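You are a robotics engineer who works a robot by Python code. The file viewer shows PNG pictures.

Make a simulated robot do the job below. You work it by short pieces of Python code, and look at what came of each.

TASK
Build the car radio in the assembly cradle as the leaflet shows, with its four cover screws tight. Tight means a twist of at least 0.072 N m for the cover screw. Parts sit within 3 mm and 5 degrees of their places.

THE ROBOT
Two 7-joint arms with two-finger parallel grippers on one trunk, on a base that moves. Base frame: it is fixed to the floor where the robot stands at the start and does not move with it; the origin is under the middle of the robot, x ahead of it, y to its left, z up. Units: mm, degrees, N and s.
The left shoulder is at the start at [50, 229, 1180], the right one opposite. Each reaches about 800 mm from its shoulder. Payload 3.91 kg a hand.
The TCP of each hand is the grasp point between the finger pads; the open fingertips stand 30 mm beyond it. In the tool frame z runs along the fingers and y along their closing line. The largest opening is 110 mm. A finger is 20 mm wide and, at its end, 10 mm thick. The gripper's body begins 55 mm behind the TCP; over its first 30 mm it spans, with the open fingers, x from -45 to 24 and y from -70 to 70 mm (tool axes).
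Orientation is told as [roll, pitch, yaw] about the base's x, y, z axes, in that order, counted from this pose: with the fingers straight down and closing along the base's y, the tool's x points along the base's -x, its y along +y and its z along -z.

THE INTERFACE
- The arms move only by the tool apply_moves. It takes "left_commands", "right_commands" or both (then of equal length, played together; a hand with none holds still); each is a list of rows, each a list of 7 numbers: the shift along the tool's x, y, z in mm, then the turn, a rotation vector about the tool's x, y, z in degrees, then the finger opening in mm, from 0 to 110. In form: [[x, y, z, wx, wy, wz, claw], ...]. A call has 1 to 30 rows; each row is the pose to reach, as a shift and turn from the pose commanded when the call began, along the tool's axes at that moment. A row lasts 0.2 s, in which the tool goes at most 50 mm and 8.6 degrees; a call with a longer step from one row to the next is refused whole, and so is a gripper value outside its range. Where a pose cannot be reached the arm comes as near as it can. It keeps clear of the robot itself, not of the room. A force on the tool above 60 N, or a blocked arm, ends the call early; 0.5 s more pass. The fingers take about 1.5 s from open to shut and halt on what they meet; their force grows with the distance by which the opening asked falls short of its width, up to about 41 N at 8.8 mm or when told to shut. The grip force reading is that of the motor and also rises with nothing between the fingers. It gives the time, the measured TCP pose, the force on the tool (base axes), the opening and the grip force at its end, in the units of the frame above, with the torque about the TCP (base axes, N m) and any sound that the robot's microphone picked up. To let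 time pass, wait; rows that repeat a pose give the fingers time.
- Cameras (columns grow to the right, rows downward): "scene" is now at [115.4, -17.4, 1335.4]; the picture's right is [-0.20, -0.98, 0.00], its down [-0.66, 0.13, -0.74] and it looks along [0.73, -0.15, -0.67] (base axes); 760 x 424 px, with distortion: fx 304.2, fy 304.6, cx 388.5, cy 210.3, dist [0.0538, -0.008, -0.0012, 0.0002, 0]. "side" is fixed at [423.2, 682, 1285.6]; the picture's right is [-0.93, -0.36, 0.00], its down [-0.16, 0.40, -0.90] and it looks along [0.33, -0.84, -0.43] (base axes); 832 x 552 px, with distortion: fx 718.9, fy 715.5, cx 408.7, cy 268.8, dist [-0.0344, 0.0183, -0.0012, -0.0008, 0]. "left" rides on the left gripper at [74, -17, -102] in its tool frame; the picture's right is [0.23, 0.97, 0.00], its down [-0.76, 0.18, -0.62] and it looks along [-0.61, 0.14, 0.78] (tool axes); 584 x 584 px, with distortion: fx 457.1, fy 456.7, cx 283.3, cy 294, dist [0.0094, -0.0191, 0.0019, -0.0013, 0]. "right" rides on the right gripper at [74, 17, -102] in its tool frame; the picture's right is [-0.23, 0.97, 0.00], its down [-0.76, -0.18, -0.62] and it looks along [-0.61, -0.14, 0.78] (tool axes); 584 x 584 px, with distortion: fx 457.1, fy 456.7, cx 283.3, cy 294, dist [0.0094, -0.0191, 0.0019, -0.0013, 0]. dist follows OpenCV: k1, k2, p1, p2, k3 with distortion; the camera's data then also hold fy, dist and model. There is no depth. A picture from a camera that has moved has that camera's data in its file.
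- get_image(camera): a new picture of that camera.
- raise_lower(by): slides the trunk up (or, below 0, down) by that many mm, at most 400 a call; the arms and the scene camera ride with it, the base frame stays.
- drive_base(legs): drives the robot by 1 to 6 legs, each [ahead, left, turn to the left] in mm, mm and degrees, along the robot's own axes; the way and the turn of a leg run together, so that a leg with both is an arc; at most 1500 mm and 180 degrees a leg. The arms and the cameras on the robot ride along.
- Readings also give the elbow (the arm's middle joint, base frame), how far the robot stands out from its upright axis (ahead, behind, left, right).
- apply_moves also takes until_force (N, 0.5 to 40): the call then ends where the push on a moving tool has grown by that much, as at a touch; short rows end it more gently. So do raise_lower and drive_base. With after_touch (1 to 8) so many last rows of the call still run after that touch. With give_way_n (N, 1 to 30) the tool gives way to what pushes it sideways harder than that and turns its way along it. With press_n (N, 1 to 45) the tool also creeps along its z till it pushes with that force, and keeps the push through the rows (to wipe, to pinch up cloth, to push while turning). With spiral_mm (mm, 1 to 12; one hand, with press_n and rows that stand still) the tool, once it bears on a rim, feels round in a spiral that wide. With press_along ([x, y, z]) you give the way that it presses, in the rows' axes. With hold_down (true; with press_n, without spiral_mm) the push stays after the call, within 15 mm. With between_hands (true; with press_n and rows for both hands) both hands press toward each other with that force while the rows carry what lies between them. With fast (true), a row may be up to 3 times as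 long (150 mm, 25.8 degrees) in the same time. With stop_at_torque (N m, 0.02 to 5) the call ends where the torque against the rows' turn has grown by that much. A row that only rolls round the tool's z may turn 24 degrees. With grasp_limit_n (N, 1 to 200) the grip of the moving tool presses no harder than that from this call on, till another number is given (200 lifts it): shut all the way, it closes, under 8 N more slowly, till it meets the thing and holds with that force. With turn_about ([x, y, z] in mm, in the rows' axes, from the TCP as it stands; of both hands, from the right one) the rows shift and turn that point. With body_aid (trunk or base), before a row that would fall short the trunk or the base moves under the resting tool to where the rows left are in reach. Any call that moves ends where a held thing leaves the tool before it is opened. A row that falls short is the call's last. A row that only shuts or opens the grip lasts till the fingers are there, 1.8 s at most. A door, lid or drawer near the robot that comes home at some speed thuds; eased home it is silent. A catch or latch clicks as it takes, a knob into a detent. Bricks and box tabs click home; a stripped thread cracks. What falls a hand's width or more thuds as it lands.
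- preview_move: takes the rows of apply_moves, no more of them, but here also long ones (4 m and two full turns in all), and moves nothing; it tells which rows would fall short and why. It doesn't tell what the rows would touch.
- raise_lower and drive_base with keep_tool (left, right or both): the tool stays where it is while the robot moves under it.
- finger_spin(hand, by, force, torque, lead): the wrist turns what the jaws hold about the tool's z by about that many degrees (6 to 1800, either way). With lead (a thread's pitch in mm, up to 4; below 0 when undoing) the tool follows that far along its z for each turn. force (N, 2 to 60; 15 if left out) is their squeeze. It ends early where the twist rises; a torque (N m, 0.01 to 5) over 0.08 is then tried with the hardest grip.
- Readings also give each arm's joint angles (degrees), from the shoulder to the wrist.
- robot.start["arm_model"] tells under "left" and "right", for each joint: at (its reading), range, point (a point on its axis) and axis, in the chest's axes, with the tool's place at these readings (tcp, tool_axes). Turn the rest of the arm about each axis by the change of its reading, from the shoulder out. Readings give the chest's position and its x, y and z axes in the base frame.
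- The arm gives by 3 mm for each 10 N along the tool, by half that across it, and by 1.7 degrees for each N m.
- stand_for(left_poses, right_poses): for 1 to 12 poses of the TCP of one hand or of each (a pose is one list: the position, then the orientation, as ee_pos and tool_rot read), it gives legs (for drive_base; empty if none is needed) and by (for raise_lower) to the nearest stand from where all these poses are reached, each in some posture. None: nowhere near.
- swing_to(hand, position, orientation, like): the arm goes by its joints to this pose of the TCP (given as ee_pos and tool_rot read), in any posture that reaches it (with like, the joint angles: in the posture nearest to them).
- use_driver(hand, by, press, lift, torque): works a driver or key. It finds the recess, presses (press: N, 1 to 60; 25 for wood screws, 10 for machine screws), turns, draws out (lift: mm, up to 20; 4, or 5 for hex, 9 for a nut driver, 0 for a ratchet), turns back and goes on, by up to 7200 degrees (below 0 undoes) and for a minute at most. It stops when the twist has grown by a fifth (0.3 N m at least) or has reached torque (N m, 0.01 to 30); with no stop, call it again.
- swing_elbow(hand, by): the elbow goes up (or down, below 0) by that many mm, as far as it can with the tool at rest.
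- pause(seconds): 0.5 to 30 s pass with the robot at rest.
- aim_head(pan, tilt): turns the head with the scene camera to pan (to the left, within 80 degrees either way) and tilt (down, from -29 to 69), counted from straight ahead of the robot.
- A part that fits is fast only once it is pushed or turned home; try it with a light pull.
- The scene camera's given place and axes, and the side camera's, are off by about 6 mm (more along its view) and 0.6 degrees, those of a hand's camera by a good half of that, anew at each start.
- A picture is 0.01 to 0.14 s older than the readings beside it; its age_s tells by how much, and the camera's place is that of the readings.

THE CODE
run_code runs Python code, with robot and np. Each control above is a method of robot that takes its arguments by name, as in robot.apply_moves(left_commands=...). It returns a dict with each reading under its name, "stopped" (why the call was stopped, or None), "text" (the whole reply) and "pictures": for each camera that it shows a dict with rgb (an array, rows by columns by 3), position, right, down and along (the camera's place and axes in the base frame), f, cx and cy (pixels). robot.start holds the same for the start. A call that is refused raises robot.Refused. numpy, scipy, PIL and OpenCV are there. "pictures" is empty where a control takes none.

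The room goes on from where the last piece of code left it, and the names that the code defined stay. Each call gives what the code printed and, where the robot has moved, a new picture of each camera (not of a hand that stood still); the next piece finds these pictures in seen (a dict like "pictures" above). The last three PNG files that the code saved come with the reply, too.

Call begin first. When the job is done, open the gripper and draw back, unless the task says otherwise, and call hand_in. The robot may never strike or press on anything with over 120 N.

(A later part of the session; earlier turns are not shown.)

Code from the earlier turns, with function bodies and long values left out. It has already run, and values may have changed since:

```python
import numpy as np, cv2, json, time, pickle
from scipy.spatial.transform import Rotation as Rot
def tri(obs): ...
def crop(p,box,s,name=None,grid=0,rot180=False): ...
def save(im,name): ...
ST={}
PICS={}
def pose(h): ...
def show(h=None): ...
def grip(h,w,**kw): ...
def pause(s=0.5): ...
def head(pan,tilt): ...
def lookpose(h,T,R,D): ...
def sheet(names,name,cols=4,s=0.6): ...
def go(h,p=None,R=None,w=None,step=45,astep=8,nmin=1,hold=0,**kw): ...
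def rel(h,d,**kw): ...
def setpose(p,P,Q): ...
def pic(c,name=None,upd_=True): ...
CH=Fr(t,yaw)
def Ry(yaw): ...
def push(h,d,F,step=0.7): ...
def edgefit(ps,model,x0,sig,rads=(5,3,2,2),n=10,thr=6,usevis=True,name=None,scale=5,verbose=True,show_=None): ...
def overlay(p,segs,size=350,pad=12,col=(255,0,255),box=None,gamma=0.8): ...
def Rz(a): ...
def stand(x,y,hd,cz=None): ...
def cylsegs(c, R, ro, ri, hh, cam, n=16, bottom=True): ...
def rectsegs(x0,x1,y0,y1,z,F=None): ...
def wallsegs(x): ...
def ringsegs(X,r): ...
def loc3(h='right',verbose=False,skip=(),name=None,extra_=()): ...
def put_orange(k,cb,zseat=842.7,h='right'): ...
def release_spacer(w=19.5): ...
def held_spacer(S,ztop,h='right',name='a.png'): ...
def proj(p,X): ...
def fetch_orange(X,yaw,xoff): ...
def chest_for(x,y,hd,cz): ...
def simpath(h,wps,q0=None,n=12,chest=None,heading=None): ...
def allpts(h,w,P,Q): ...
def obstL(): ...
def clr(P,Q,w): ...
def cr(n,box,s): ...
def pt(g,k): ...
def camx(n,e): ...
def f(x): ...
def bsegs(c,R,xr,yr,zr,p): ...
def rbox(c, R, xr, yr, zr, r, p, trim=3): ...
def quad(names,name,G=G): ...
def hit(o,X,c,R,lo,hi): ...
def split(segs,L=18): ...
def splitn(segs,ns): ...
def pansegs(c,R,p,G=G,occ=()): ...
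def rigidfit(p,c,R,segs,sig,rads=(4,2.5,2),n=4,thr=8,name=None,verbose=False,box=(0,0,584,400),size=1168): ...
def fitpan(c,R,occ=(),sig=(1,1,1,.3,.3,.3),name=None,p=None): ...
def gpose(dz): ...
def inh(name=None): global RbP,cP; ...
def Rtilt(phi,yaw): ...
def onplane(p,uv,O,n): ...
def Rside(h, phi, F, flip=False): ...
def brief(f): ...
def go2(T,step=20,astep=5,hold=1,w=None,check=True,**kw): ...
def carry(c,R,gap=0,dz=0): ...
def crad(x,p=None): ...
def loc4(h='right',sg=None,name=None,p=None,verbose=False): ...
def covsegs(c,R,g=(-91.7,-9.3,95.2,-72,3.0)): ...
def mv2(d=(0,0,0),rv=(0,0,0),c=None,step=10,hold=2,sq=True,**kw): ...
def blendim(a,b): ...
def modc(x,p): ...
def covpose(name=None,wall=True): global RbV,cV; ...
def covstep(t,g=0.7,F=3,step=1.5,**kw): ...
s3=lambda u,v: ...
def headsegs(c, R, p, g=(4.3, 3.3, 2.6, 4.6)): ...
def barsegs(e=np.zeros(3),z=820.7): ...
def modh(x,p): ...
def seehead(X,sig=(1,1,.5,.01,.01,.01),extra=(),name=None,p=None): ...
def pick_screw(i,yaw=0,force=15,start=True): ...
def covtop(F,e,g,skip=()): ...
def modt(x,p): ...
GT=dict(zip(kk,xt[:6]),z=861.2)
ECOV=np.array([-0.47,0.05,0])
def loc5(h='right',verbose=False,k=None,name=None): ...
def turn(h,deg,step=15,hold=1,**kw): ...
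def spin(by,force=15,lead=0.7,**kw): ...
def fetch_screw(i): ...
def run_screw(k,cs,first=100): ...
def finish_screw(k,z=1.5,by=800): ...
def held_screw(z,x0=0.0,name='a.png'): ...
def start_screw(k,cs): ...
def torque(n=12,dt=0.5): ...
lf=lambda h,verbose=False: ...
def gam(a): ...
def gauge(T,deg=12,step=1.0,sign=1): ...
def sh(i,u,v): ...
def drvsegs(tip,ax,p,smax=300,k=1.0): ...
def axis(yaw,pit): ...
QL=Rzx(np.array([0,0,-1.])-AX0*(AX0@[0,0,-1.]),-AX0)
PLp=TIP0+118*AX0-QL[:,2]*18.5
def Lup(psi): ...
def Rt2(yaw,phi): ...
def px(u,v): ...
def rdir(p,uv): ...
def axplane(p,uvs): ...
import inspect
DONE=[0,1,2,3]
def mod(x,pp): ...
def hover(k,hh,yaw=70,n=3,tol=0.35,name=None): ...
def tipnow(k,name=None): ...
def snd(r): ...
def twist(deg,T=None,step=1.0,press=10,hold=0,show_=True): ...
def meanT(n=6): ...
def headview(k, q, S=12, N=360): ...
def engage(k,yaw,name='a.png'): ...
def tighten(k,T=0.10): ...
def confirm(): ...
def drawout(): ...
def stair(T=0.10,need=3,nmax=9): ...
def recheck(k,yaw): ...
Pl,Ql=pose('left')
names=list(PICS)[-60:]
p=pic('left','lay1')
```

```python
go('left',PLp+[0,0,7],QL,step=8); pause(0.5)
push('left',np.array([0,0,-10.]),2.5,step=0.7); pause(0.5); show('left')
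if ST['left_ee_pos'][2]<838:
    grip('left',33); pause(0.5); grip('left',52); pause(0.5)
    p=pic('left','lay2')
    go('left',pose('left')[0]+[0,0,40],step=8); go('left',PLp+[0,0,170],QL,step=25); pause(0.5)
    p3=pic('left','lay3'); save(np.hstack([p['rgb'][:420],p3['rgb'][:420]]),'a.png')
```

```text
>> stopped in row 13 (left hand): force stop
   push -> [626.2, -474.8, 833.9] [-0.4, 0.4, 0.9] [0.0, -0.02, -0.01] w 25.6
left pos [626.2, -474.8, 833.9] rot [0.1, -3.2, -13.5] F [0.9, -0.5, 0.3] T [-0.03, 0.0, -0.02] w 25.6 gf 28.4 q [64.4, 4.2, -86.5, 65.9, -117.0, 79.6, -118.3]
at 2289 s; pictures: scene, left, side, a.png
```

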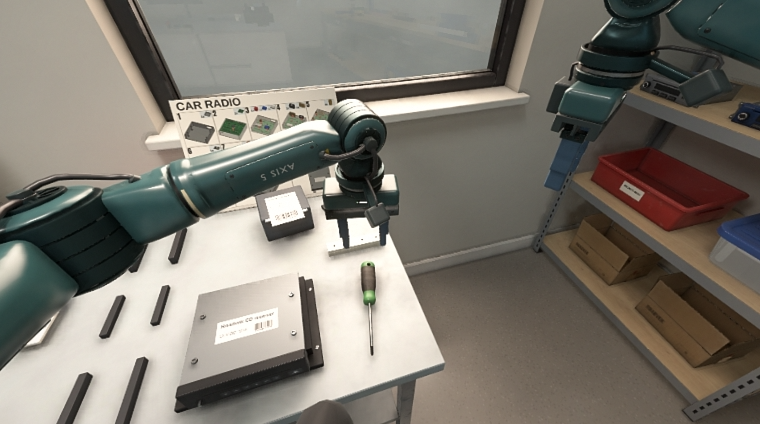

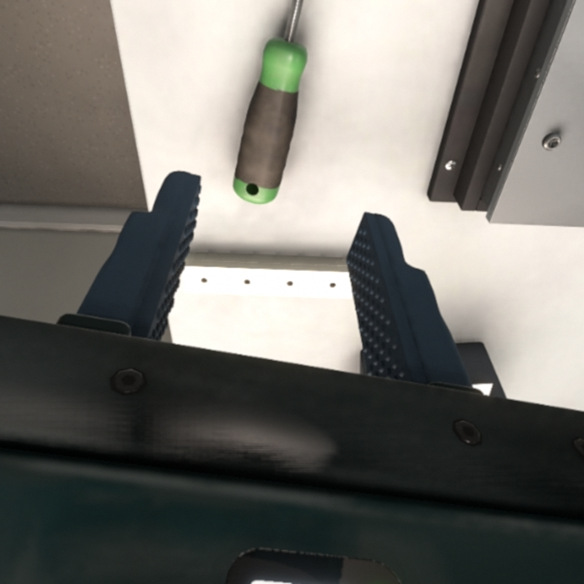

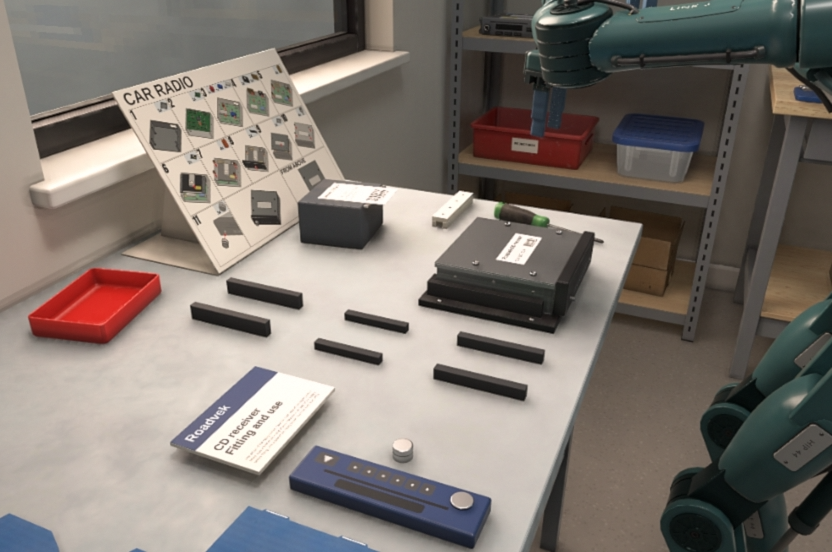

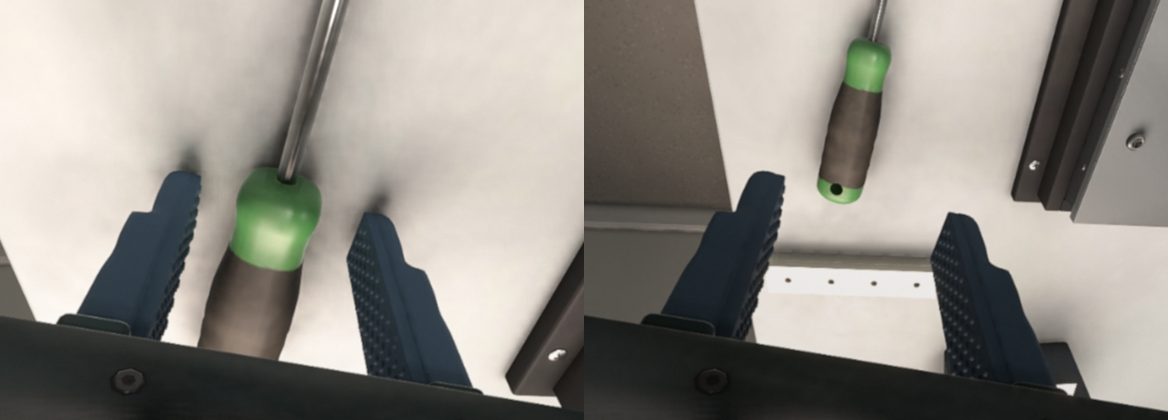

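```python
b=ST['robot x, y, heading']
def bp(x,y,z):
    b=ST['robot x, y, heading']; return Rz(b[2])@np.array([x,y,0.])+np.array([b[0],b[1],z])
print(simpath('left',[pose('left'),(bp(480,200,1060),Ry(b[2])),(bp(330,470,1080),Ry(b[2]+20))]))
go('left',bp(480,200,1060),Ry(b[2]),step=40); go('left',bp(330,470,1080),Ry(b[2]+20),step=40); show('left')
go('right',bp(430,-229,1060),Ry(b[2]),step=40); show('right')
print([n for n in PICS if n.startswith('l')], list(PICS)[:60])
```

```text
(array([  76.,   95.,  -66.,  112.,  -85.,   99., -142.]), np.float64(0.0), 11, array([ 300.,  168., 1222.]))
left pos [568.3, 39.5, 1078.0] rot [-0.2, -0.3, 7.9] F [-0.5, 0.3, -0.2] T [0.01, 0.01, 0.01] w 52.4 gf 0.0 q [74.4, 95.9, -65.0, 112.3, -84.9, 97.9, -142.9]
right pos [524.6, -664.6, 1059.8] rot [0.2, -0.2, -12.0] F [-0.4, 1.0, -0.1] T [0.01, 0.0, -0.01] w 50.2 gf 0.1 q [92.6, 53.5, -86.2, 109.6, 93.4, -94.8, 56.3]
['leaf0', 'leaf1', 'leaf2', 'leaf3', 'leaf4', 'leaf5', 'leaf6', 'leaf7', 'leaf8', 'leaf9', 'lp0', 'lay1', 'lay2', 'lay3'] ['leaf0', 'leaf1', 'leaf2', 'leaf3', 'leaf4', 'leaf5', 'leaf6', 'leaf7', 'leaf8', 'leaf9', 's1', 's2', 'c0', 'c1', 'c2', 'c3', 'c4', 'c5', 'c6', 'c7', 'c8', 'c9', 'c10', 'c11', 'c12', 'c0t', 'c1t', 'c2t', 'c3t', 'c4t', 'c5t', 'c6t', 'c7t', 'c8t', 'c9t', 'c10t', 'c11t', 'c12t', 'f110', 'f80', 'f50', 'f25', 'f0', 'c0b', 'c1b', 'c2b', 'c3b', 'c4b', 'c5b', 'c6b', 'c7b', 'c8b', 'c9b', 'c10b', 'c11b', 'c12b', 't0', 't1', 't2', 't3']
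at 2294 s; pictures: scene, right, left, side
```

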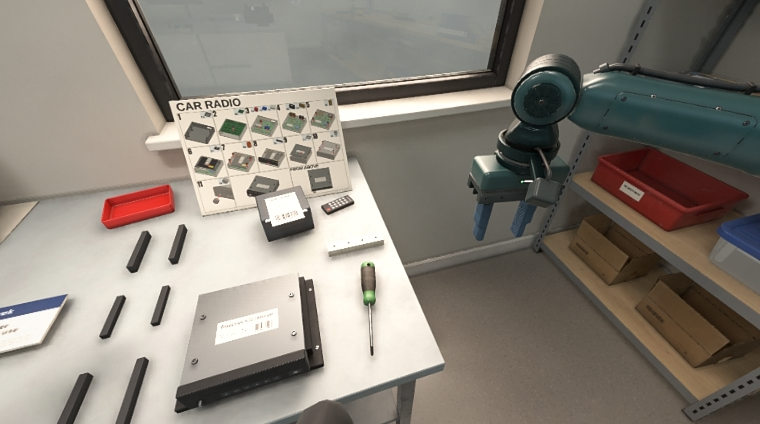

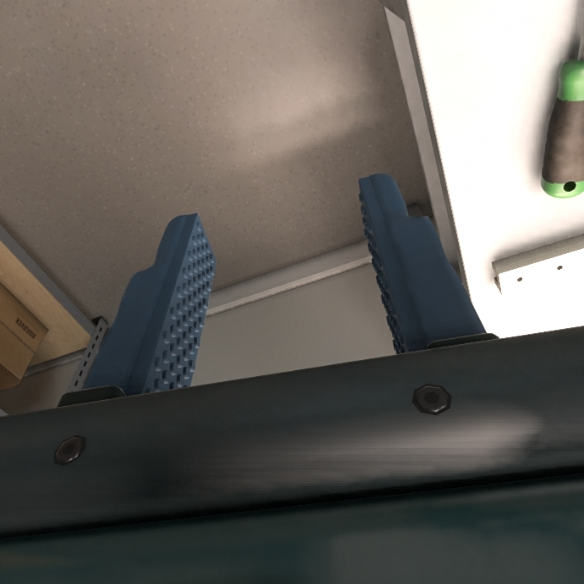

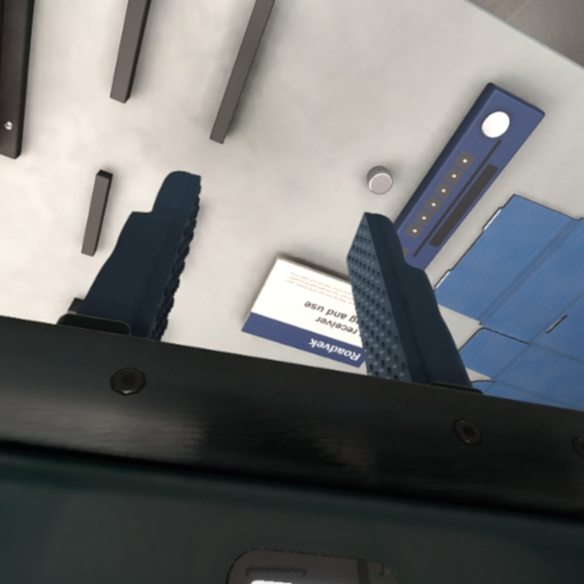

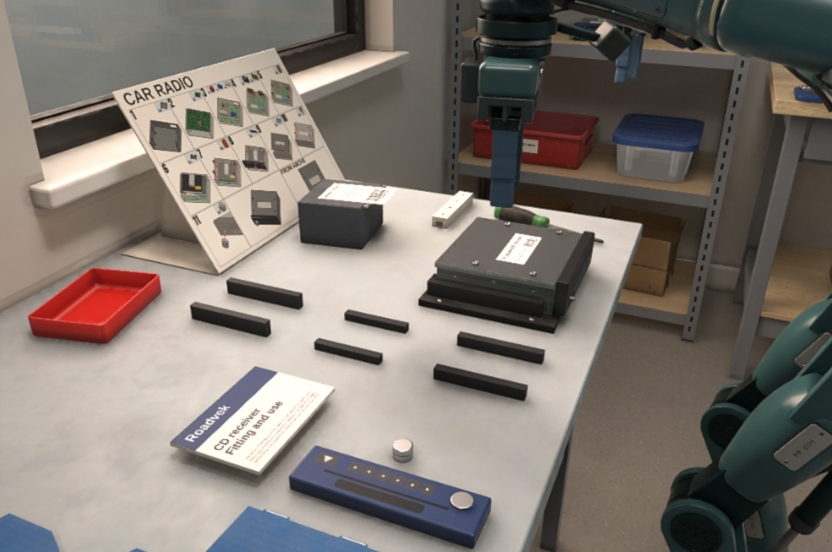

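```python
sheet(['leaf%d'%i for i in range(10)]+['lp0'],'a.png',cols=4,s=0.75)
```

```text
at 2294 s; pictures: a.png
```

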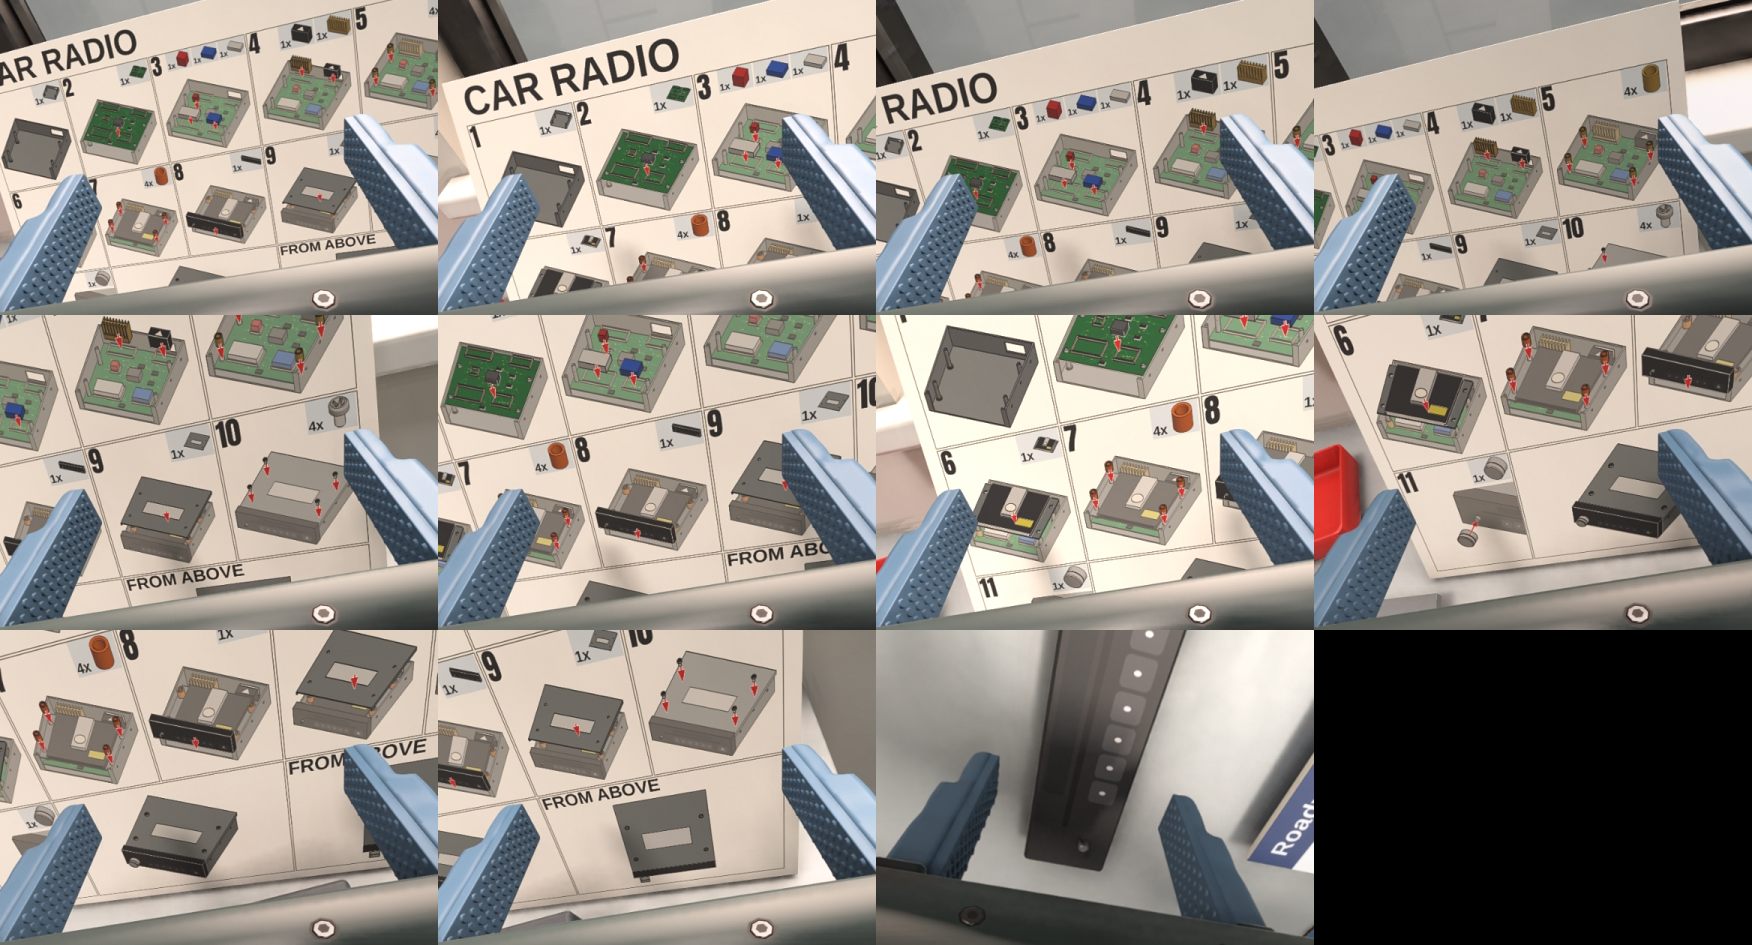

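```python
crop(PICS['leaf7'],(150,170,400,340),6,name='a.png')
crop(PICS['leaf9'],(210,200,400,350),6,name='b.png')
crop(PICS['leaf6'],(220,310,320,390),8,name='c.png')
```

```text
at 2294 s; pictures: a.png, b.png, c.png
```

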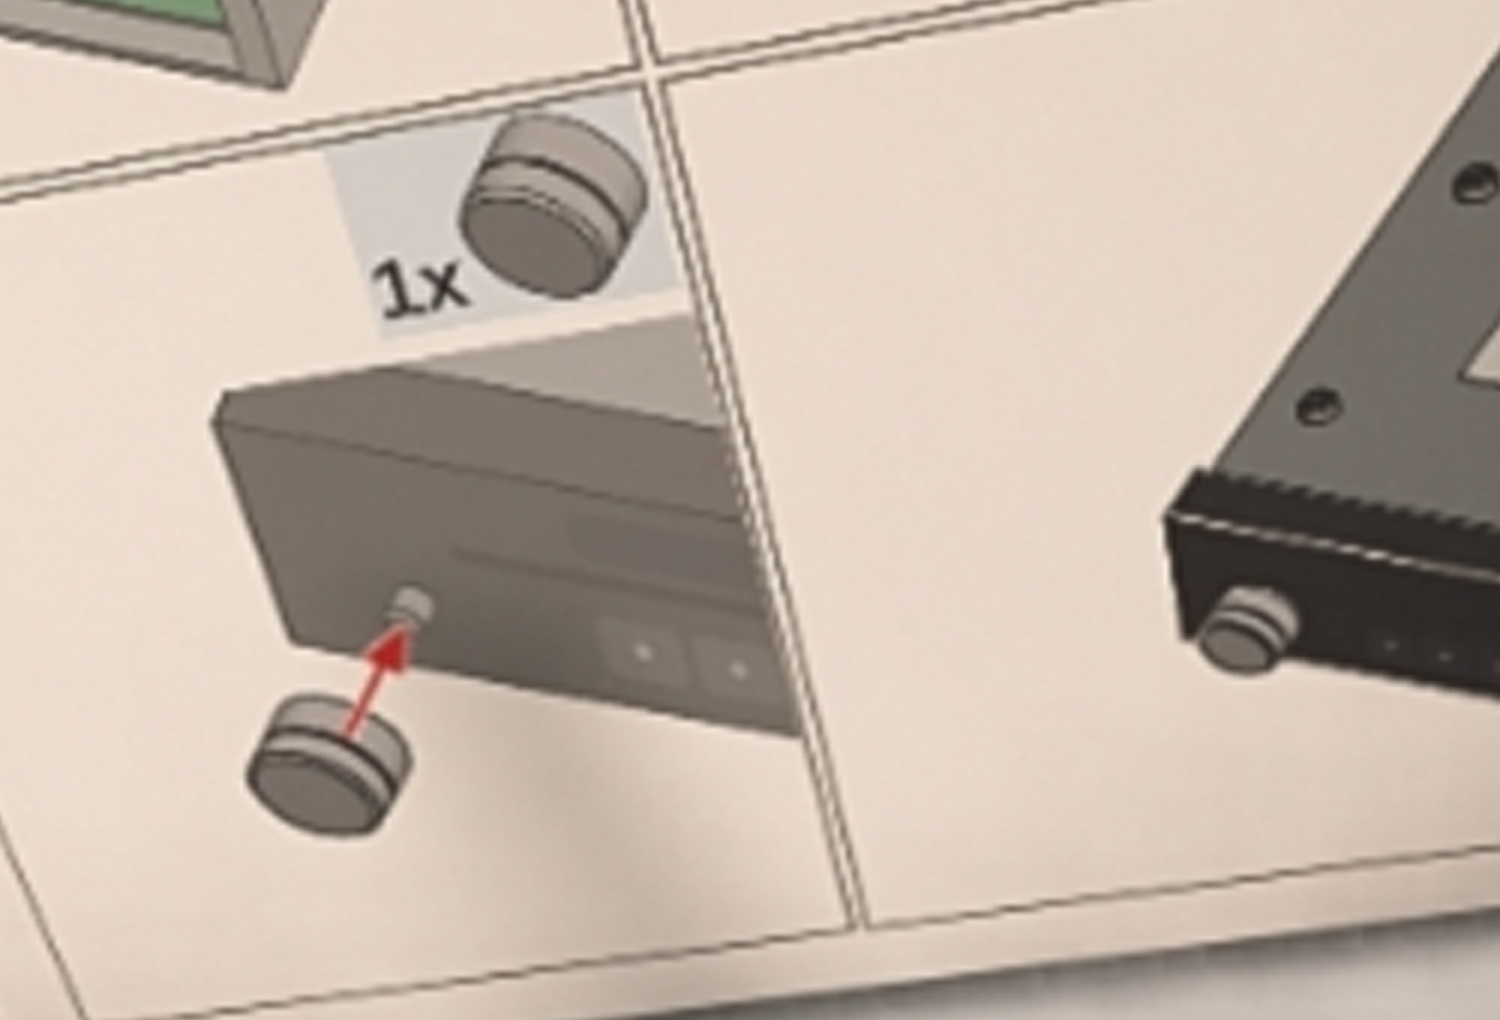

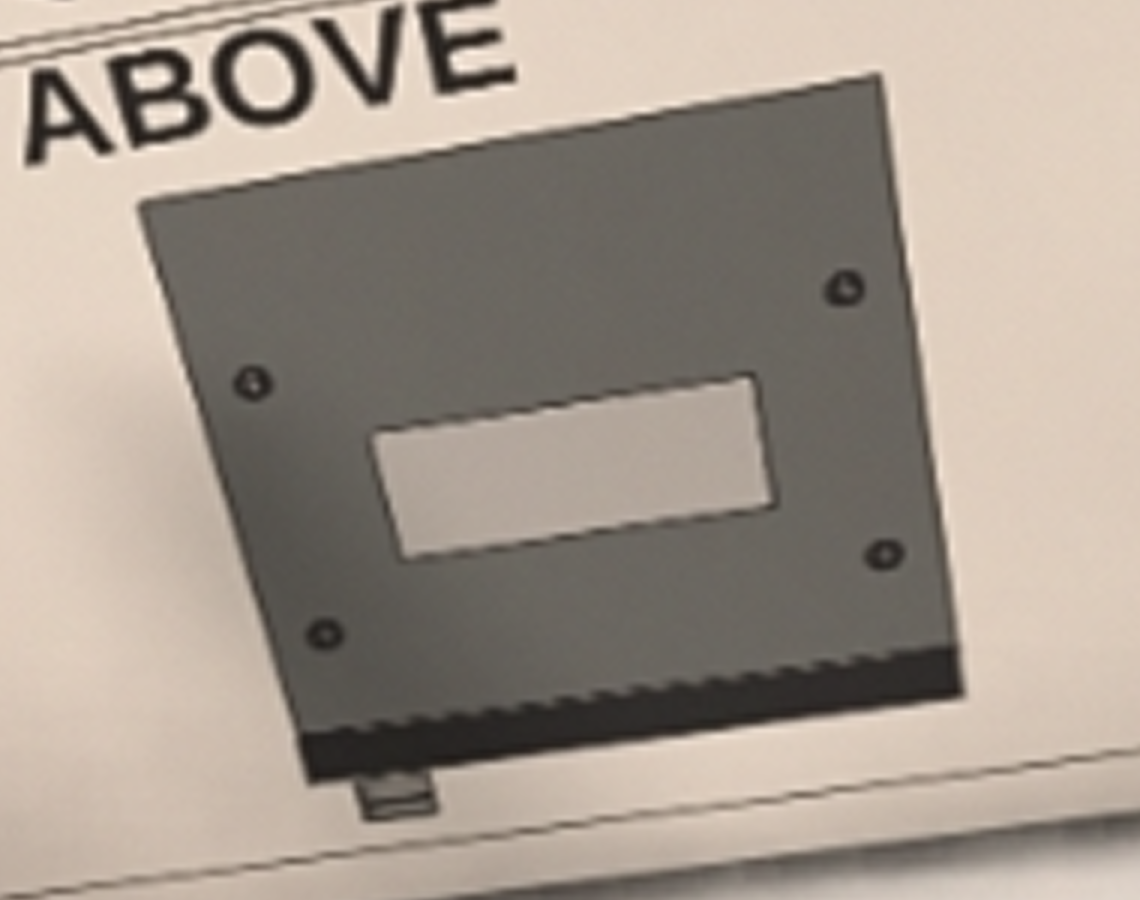

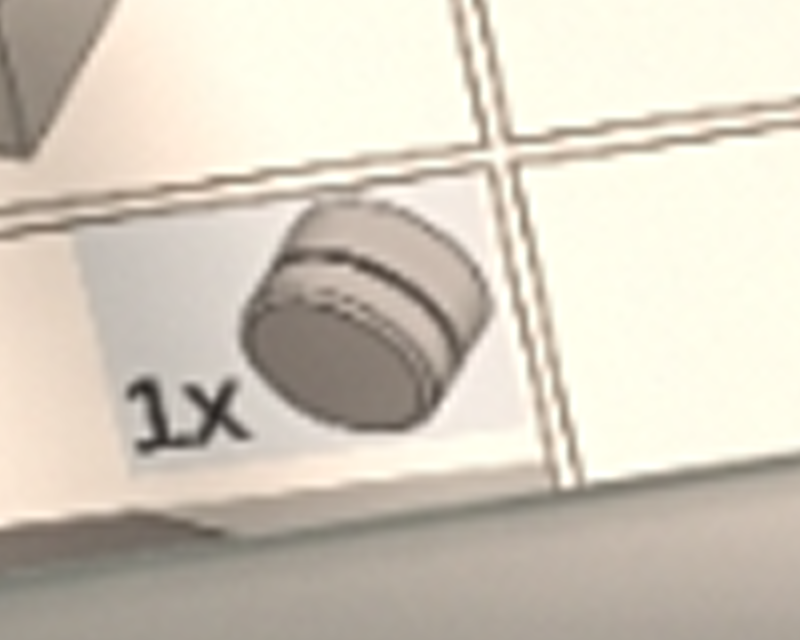

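```python
stand(30,-20,0,1180)
show('right'); show('left')
SH=CH.w([-91,70,834]); print(SH)
def Rhor(roll,yaw=-2.24,phi=90):
    # tool z forward (tilted phi from down), rolled about tool z
    return Rz(yaw)@Rtilt(phi,0)@Rot.from_rotvec([0,0,roll],degrees=True).as_matrix()
print(Rhor(0),Rhor(180))
P0,Q0=pose('right')
for roll in (0,90,-90):
    print(roll,simpath('right',[(P0,Q0),(np.array([420,-200,950.]),Rhor(roll,phi=45)),(SH+[-90,0,20],Rhor(roll)),(SH+[-33,0,0],Rhor(roll))]))
for roll in (170,-170):
    print(roll,simpath('right',[(P0,Q0),(np.array([420,-200,950.]),Rhor(roll/2,phi=45)),(SH+[-90,0,20],Rhor(roll)),(SH+[-33,0,0],Rhor(180))]))
```

```text
base [27.8, -19.3, -0.5] chest [29.3, -20.5, 1180.6]
right pos [459.4, -253.1, 1028.6] rot [0.2, -0.1, -0.6] F [0.2, -0.6, -0.4] T [-0.01, -0.01, 0.03] w 50.2 gf 0.0 q [92.4, 53.5, -86.2, 109.5, 93.2, -94.7, 56.2]
left pos [363.4, 446.4, 1046.1] rot [0.1, -0.1, 19.4] F [0.3, -1.1, 1.0] T [0.03, -0.01, 0.0] w 52.4 gf 0.1 q [74.1, 95.8, -64.9, 112.4, -85.1, 97.8, -142.8]
[ 521.   -178.16  834.  ]
[[-0.    0.04  1.  ]
 [ 0.    1.   -0.04]
 [-1.    0.   -0.  ]] [[ 0.   -0.04  1.  ]
 [ 0.   -1.   -0.04]
 [ 1.    0.   -0.  ]]
0 (array([  5.,  31., -54., 101., -75., -55., 103.]), np.float64(9.2), 4, array([ 112., -395.,  908.]))
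90 (array([-18., -11.,  -5., 104., -90.,  -4., 168.]), np.float64(12.4), 4, array([   1., -189.,  886.]))
-90 (array([  51.,   35., -114.,  101.,  -49.,  -90.,   32.]), np.float64(9.3), 4, array([ 275., -415., 1007.]))
170 (array([-18., -11.,  -5., 101.,  23.,   8., 145.]), np.float64(9.8), 4, array([   2., -186.,  886.]))
-170 (array([  68.,   24., -138.,  101.,  -32., -102.,  -43.]), np.float64(9.3), 4, array([ 337., -368., 1057.]))
at 2300 s; pictures: scene, right, left, side
```

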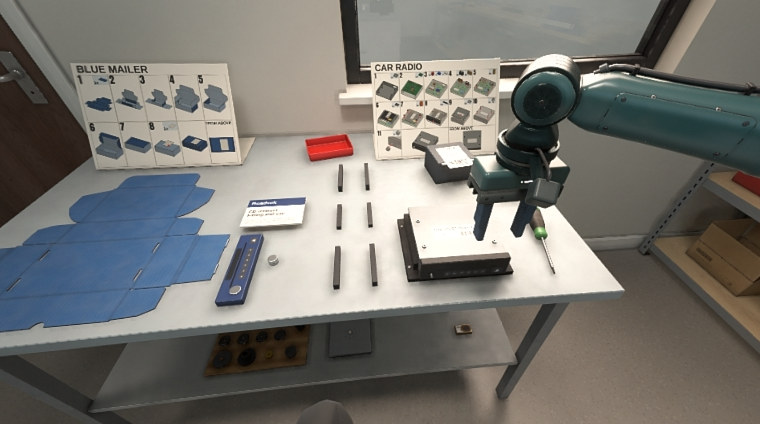

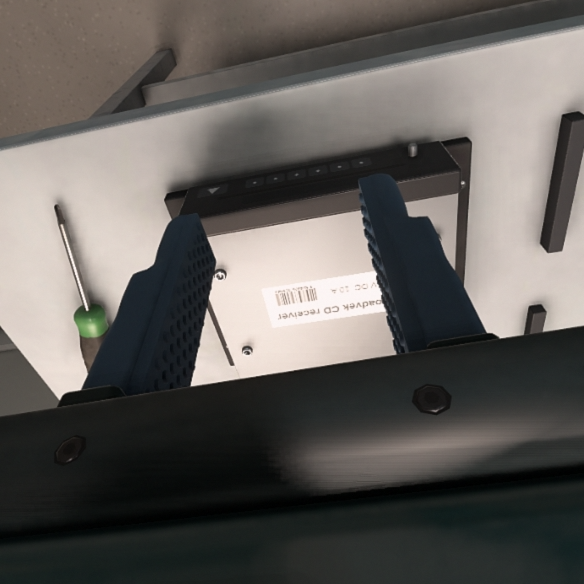

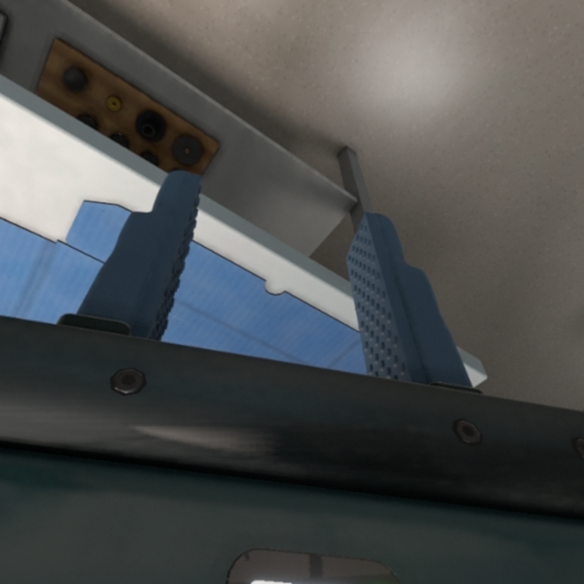

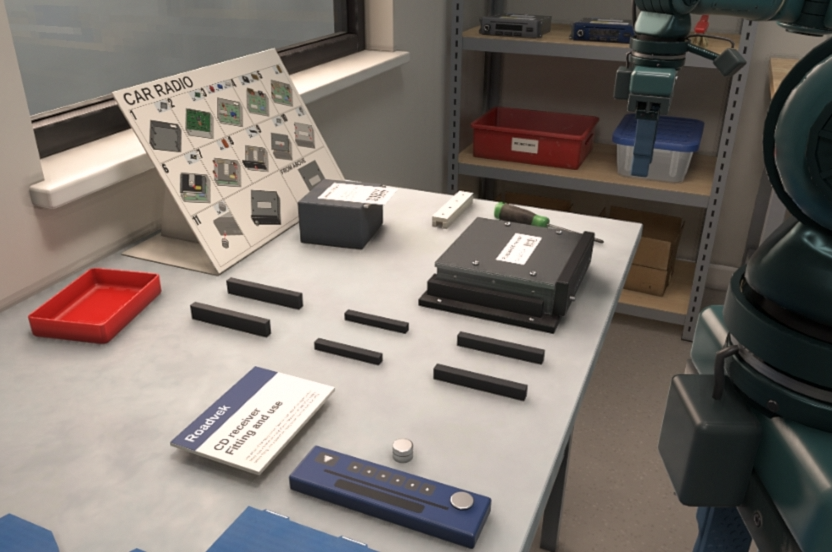

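```python
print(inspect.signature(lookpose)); 
V=[]
for R,D in ((Ry(0),210),(Rz(0)@Rtilt(22,0),190),(Rz(35)@Rtilt(15,0),200),(Rz(-30)@Rtilt(15,0),200),(Ry(75),210)):
    P,Q=lookpose('right',SH+[-4,0,0],R,D); tipz=(P+Q@np.array([0,0,30]))
    print(P.round(),tipz.round(),CH.l(tipz).round(),simpath('right',[pose('right'),(P,Q)]))
    V.append((P,Q))
```

```text
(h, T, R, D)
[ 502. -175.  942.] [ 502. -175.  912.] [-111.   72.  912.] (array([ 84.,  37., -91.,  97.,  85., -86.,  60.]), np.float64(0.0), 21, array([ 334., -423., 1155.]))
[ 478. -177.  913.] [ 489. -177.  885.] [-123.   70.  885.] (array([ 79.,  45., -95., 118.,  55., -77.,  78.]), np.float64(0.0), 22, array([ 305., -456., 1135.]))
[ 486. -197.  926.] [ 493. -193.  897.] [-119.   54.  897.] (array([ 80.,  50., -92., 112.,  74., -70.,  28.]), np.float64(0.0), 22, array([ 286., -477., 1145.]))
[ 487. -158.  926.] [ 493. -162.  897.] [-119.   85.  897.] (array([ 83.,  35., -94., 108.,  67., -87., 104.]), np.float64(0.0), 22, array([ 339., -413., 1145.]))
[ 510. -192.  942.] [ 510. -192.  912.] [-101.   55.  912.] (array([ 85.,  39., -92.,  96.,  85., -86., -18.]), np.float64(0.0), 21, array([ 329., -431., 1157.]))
at 2300 s; pictures: none, as the robot has not moved
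```

```python
grip('right',100)
for i,(P,Q) in enumerate(V):
    go('right',P,Q,step=30); pause(0.5); pic('right','sh%d'%i)
sheet(['sh%d'%i for i in range(5)],'a.png',cols=3,s=1.0)
ims=[]
for i in range(5):
    p=PICS['sh%d'%i]; u,v=np.round(proj(p,SH+[-4,0,0])).astype(int)
    im=p['rgb'][v-30:v+30,u-30:u+30]; im=(255*(im/255.)**0.6).astype(np.uint8); ims.append(cv2.resize(im,None,fx=6,fy=6,interpolation=cv2.INTER_CUBIC))
save(np.hstack(ims),'b.png')
```

```text
at 2312 s; pictures: scene, right, side, a.png, b.png
```

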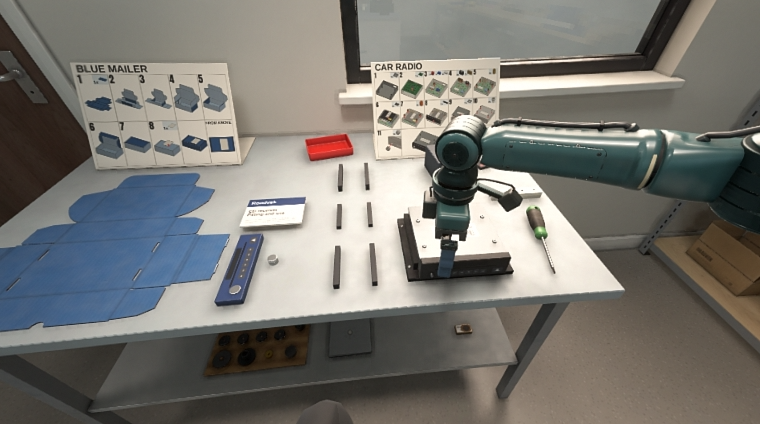

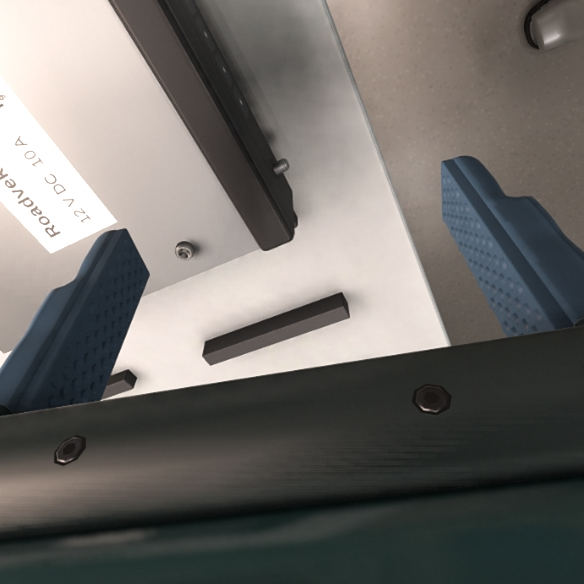

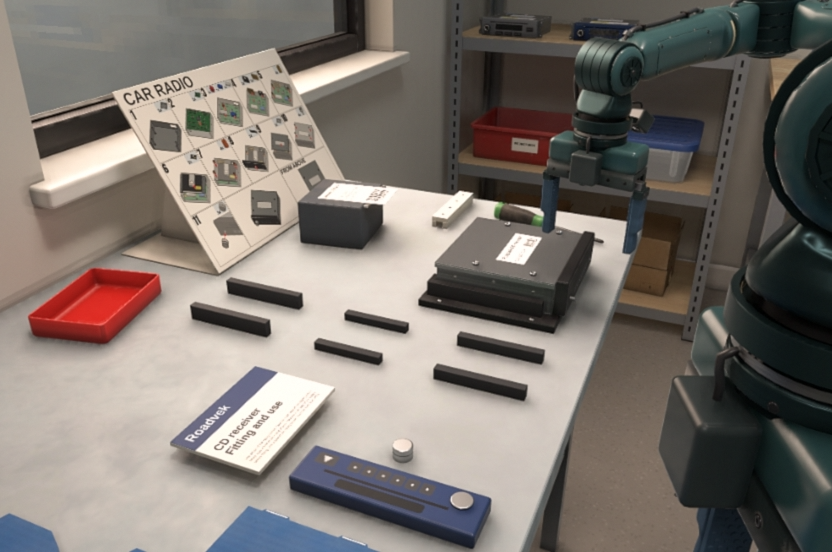

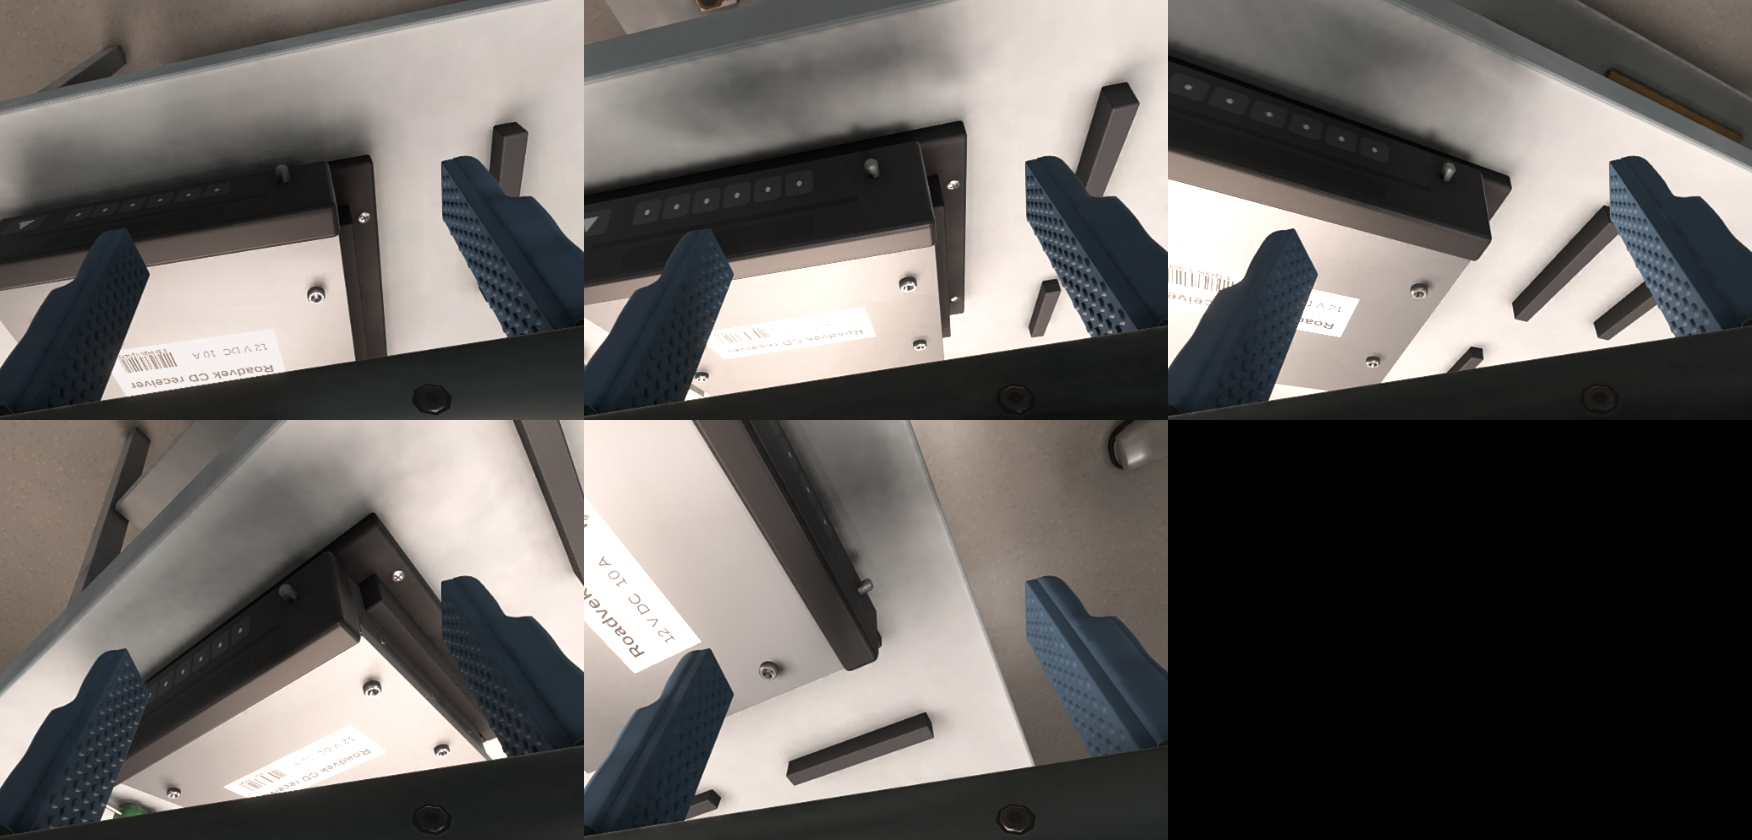

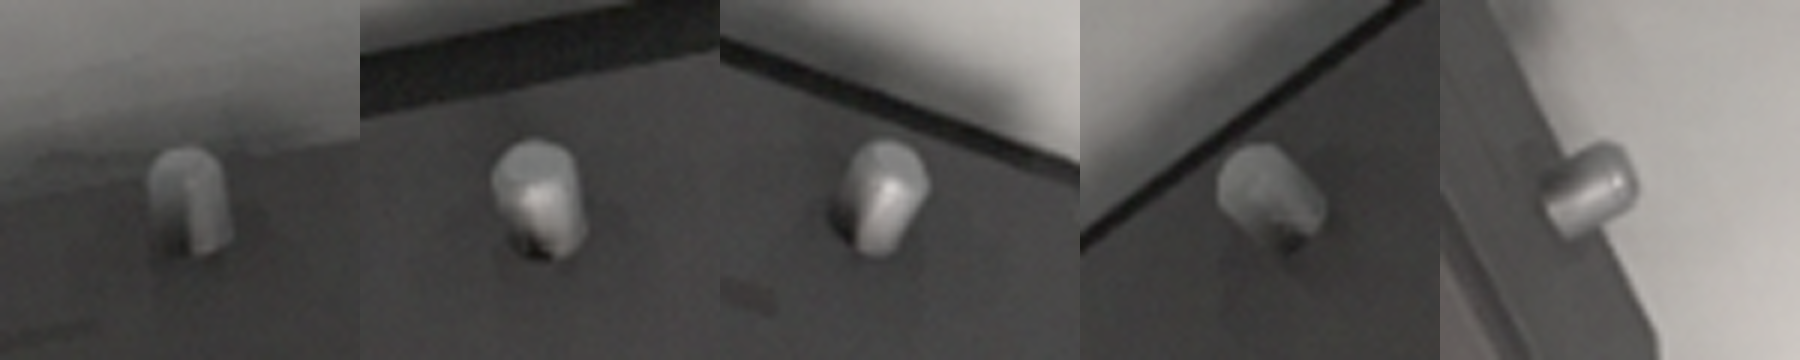

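```python
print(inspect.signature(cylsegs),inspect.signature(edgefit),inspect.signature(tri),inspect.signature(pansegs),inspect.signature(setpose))
QS=[]
for i in range(5):
    p=PICS['sh%d'%i]; q=loc4('right',covtop(CH,ECOV,GT,skip=DONE),p=p,verbose=True); QS.append(q)
uv=[]
cent=[(186,178),(534-360,172),(890-720,172),(1255-1080,180),(1612-1440,172)]
for i in range(5):
    p=PICS['sh%d'%i]; u,v=np.round(proj(p,SH+[-4,0,0])).astype(int)
    uv.append((u-30+(cent[i][0]+.5)/6-.5,v-30+(cent[i][1]+.5)/6-.5))
def trip(ps,uvs):
    A=np.zeros((3,3)); b=np.zeros(3)
    for p,w in zip(ps,uvs):
        d=rdir(p,w); d=d/np.linalg.norm(d); M=np.eye(3)-np.outer(d,d); A+=M; b+=M@np.array(p['position'])
    X=np.linalg.solve(A,b); return X,[np.round(np.array(proj(p,X))-w,1) for p,w in zip(ps,uvs)]
X,res=trip(QS,uv); print(CH.l(X),res)
X2,res=trip([PICS['sh%d'%i] for i in range(5)],uv); print(CH.l(X2),res)
save(np.hstack([overlay(q,covtop(CH,ECOV,GT,skip=DONE),size=600,box=(0,0,584,400)) for q in QS[:3]]),'a.png')
```

```text
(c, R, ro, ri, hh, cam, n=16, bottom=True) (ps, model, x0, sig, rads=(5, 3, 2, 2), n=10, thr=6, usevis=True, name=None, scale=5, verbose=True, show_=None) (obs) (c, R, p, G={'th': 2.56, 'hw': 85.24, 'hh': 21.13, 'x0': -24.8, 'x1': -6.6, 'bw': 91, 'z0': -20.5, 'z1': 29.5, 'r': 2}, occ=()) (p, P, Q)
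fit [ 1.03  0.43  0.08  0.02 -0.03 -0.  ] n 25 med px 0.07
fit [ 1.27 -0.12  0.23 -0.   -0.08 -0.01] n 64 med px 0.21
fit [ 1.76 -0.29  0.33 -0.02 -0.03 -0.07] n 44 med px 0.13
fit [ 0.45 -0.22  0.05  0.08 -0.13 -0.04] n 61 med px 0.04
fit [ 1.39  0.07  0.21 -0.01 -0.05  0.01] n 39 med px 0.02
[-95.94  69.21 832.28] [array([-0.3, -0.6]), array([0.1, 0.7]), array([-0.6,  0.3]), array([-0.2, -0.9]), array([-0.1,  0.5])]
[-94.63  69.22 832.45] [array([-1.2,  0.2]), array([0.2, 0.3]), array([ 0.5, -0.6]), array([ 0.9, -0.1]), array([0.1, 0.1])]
at 2312 s; pictures: a.png
```

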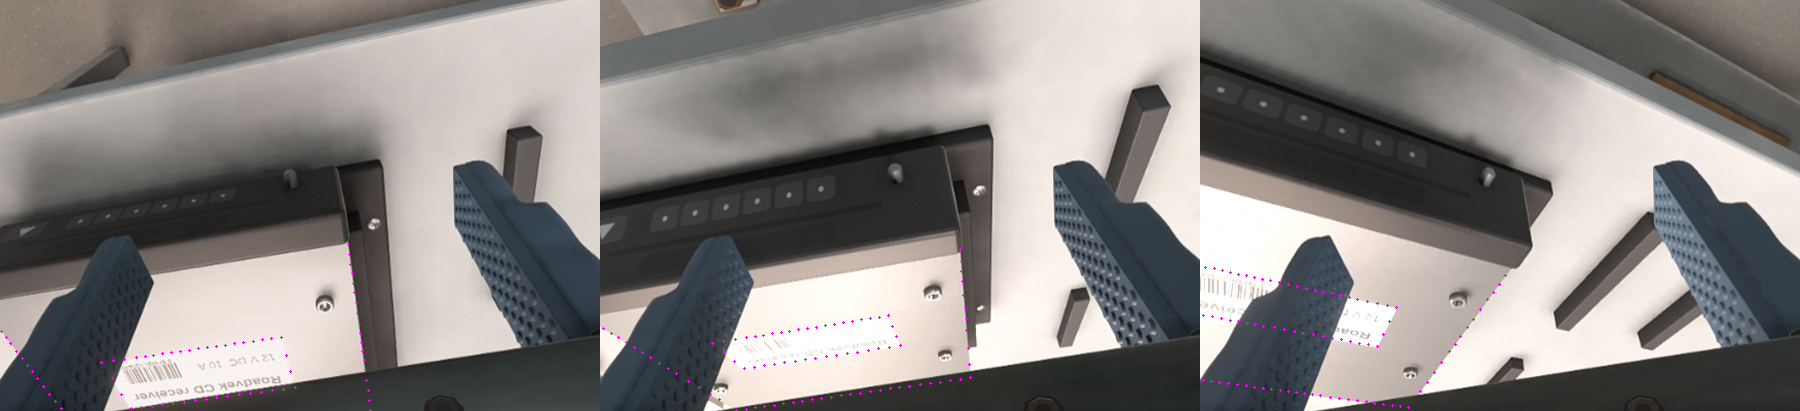

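```python
from scipy.optimize import least_squares
def blob(p,uv,r=4,srch=5):
    g=cv2.GaussianBlur(p['rgb'].astype(np.float32).mean(2),(0,0),0.9); u,v=int(round(uv[0])),int(round(uv[1]))
    if min(u,v)<srch+r+1 or u>583-srch-r-1 or v>400: return None
    w=g[v-srch:v+srch+1,u-srch:u+srch+1]; j=np.unravel_index(w.argmax(),w.shape); u+=j[1]-srch; v+=j[0]-srch
    w=g[v-r:v+r+1,u-r:u+r+1]; bg=np.median(np.r_[w[0],w[-1],w[:,0],w[:,-1]]); pk=w[r,r]-bg
    if pk<8: return None
    w=np.clip(w-bg-0.3*pk,0,None); Y,X=np.mgrid[-r:r+1,-r:r+1]
    return np.array([u+(w*X).sum()/w.sum(),v+(w*Y).sum()/w.sum()])
d1=[(63,212),(92,207),(122,201),(153,196),(184,190),(215,184)]
Xs=[]
for w in d1:
    w=blob(QS[1],w); o=np.array(QS[1]['position']); d=rdir(QS[1],w); n=CH.R[:,0]
    t=((CH.w([-89.5,0,830])-o)@n)/(d@n); Xs.append(o+t*d)
print(np.array([CH.l(x) for x in Xs]).round(1))
obs=[]
for i,q in enumerate(QS[:4]):
    for j,Xj in enumerate(Xs):
        w=blob(q,proj(q,Xj))
        if w is not None and np.linalg.norm(w-proj(q,Xj))<4: obs.append((i,j,w))
for i in range(5): obs.append((i,6,np.array(uv[i])))
print(len(obs))
def unp(x):
    qs=[setpose(q,q['tcp']+x[6*i:6*i+3],Rot.from_rotvec(x[6*i+3:6*i+6],degrees=True).as_matrix()@q['R']) for i,q in enumerate(QS)]
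    fx,z0,y0,dy,sl=x[30:35]; pts=[CH.w([fx,y0-dy*(5-j),z0+sl*(5-j)]) for j in range(6)]+[CH.w(x[35:38])]
    return qs,pts
def resf(x):
    qs,pts=unp(x); r=[(np.array(proj(qs[i],pts[j]))-w)/(0.2 if j<6 else 0.5) for i,j,w in obs]
    return np.r_[np.concatenate(r),x[:30]/np.tile([.4,.4,.4,.08,.08,.08],5),x[34]/0.03]
x0=np.r_[np.zeros(30),-89.5,832,40,13,0,-95.5,69.2,832.4]
s=least_squares(resf,x0,loss='soft_l1'); print(s.x[30:].round(2),np.abs(s.fun[:2*len(obs)]).mean())
QS2,PTS=unp(s.x); DOTS=np.array(PTS[:6]); STIP=PTS[6]; FX=s.x[30]
```

```text
[[-89.5 -40.7 829.1]
 [-89.5 -25.7 829.1]
 [-89.5 -10.6 829.1]
 [-89.5   4.5 829.1]
 [-89.5  19.6 829.1]
 [-89.5  34.6 829. ]]
29
[-90.78 830.5   35.01  14.92  -0.   -95.95  69.21 832.25] 0.27731848537715226
at 2312 s; pictures: none, as the robot has not moved
```

```python
go('right',np.array([480,-200,1050.]),Ry(20),step=35)
head(65,10); p=pic('scene','lft'); print(proj(p,[423.2,682,1285.6])); save(cv2.resize(p['rgb'],None,fx=1.6,fy=1.6),'a.png')
head(0,42)
```

```text
[399.79 201.87]
at 2318 s; pictures: scene, right, side, a.png
```

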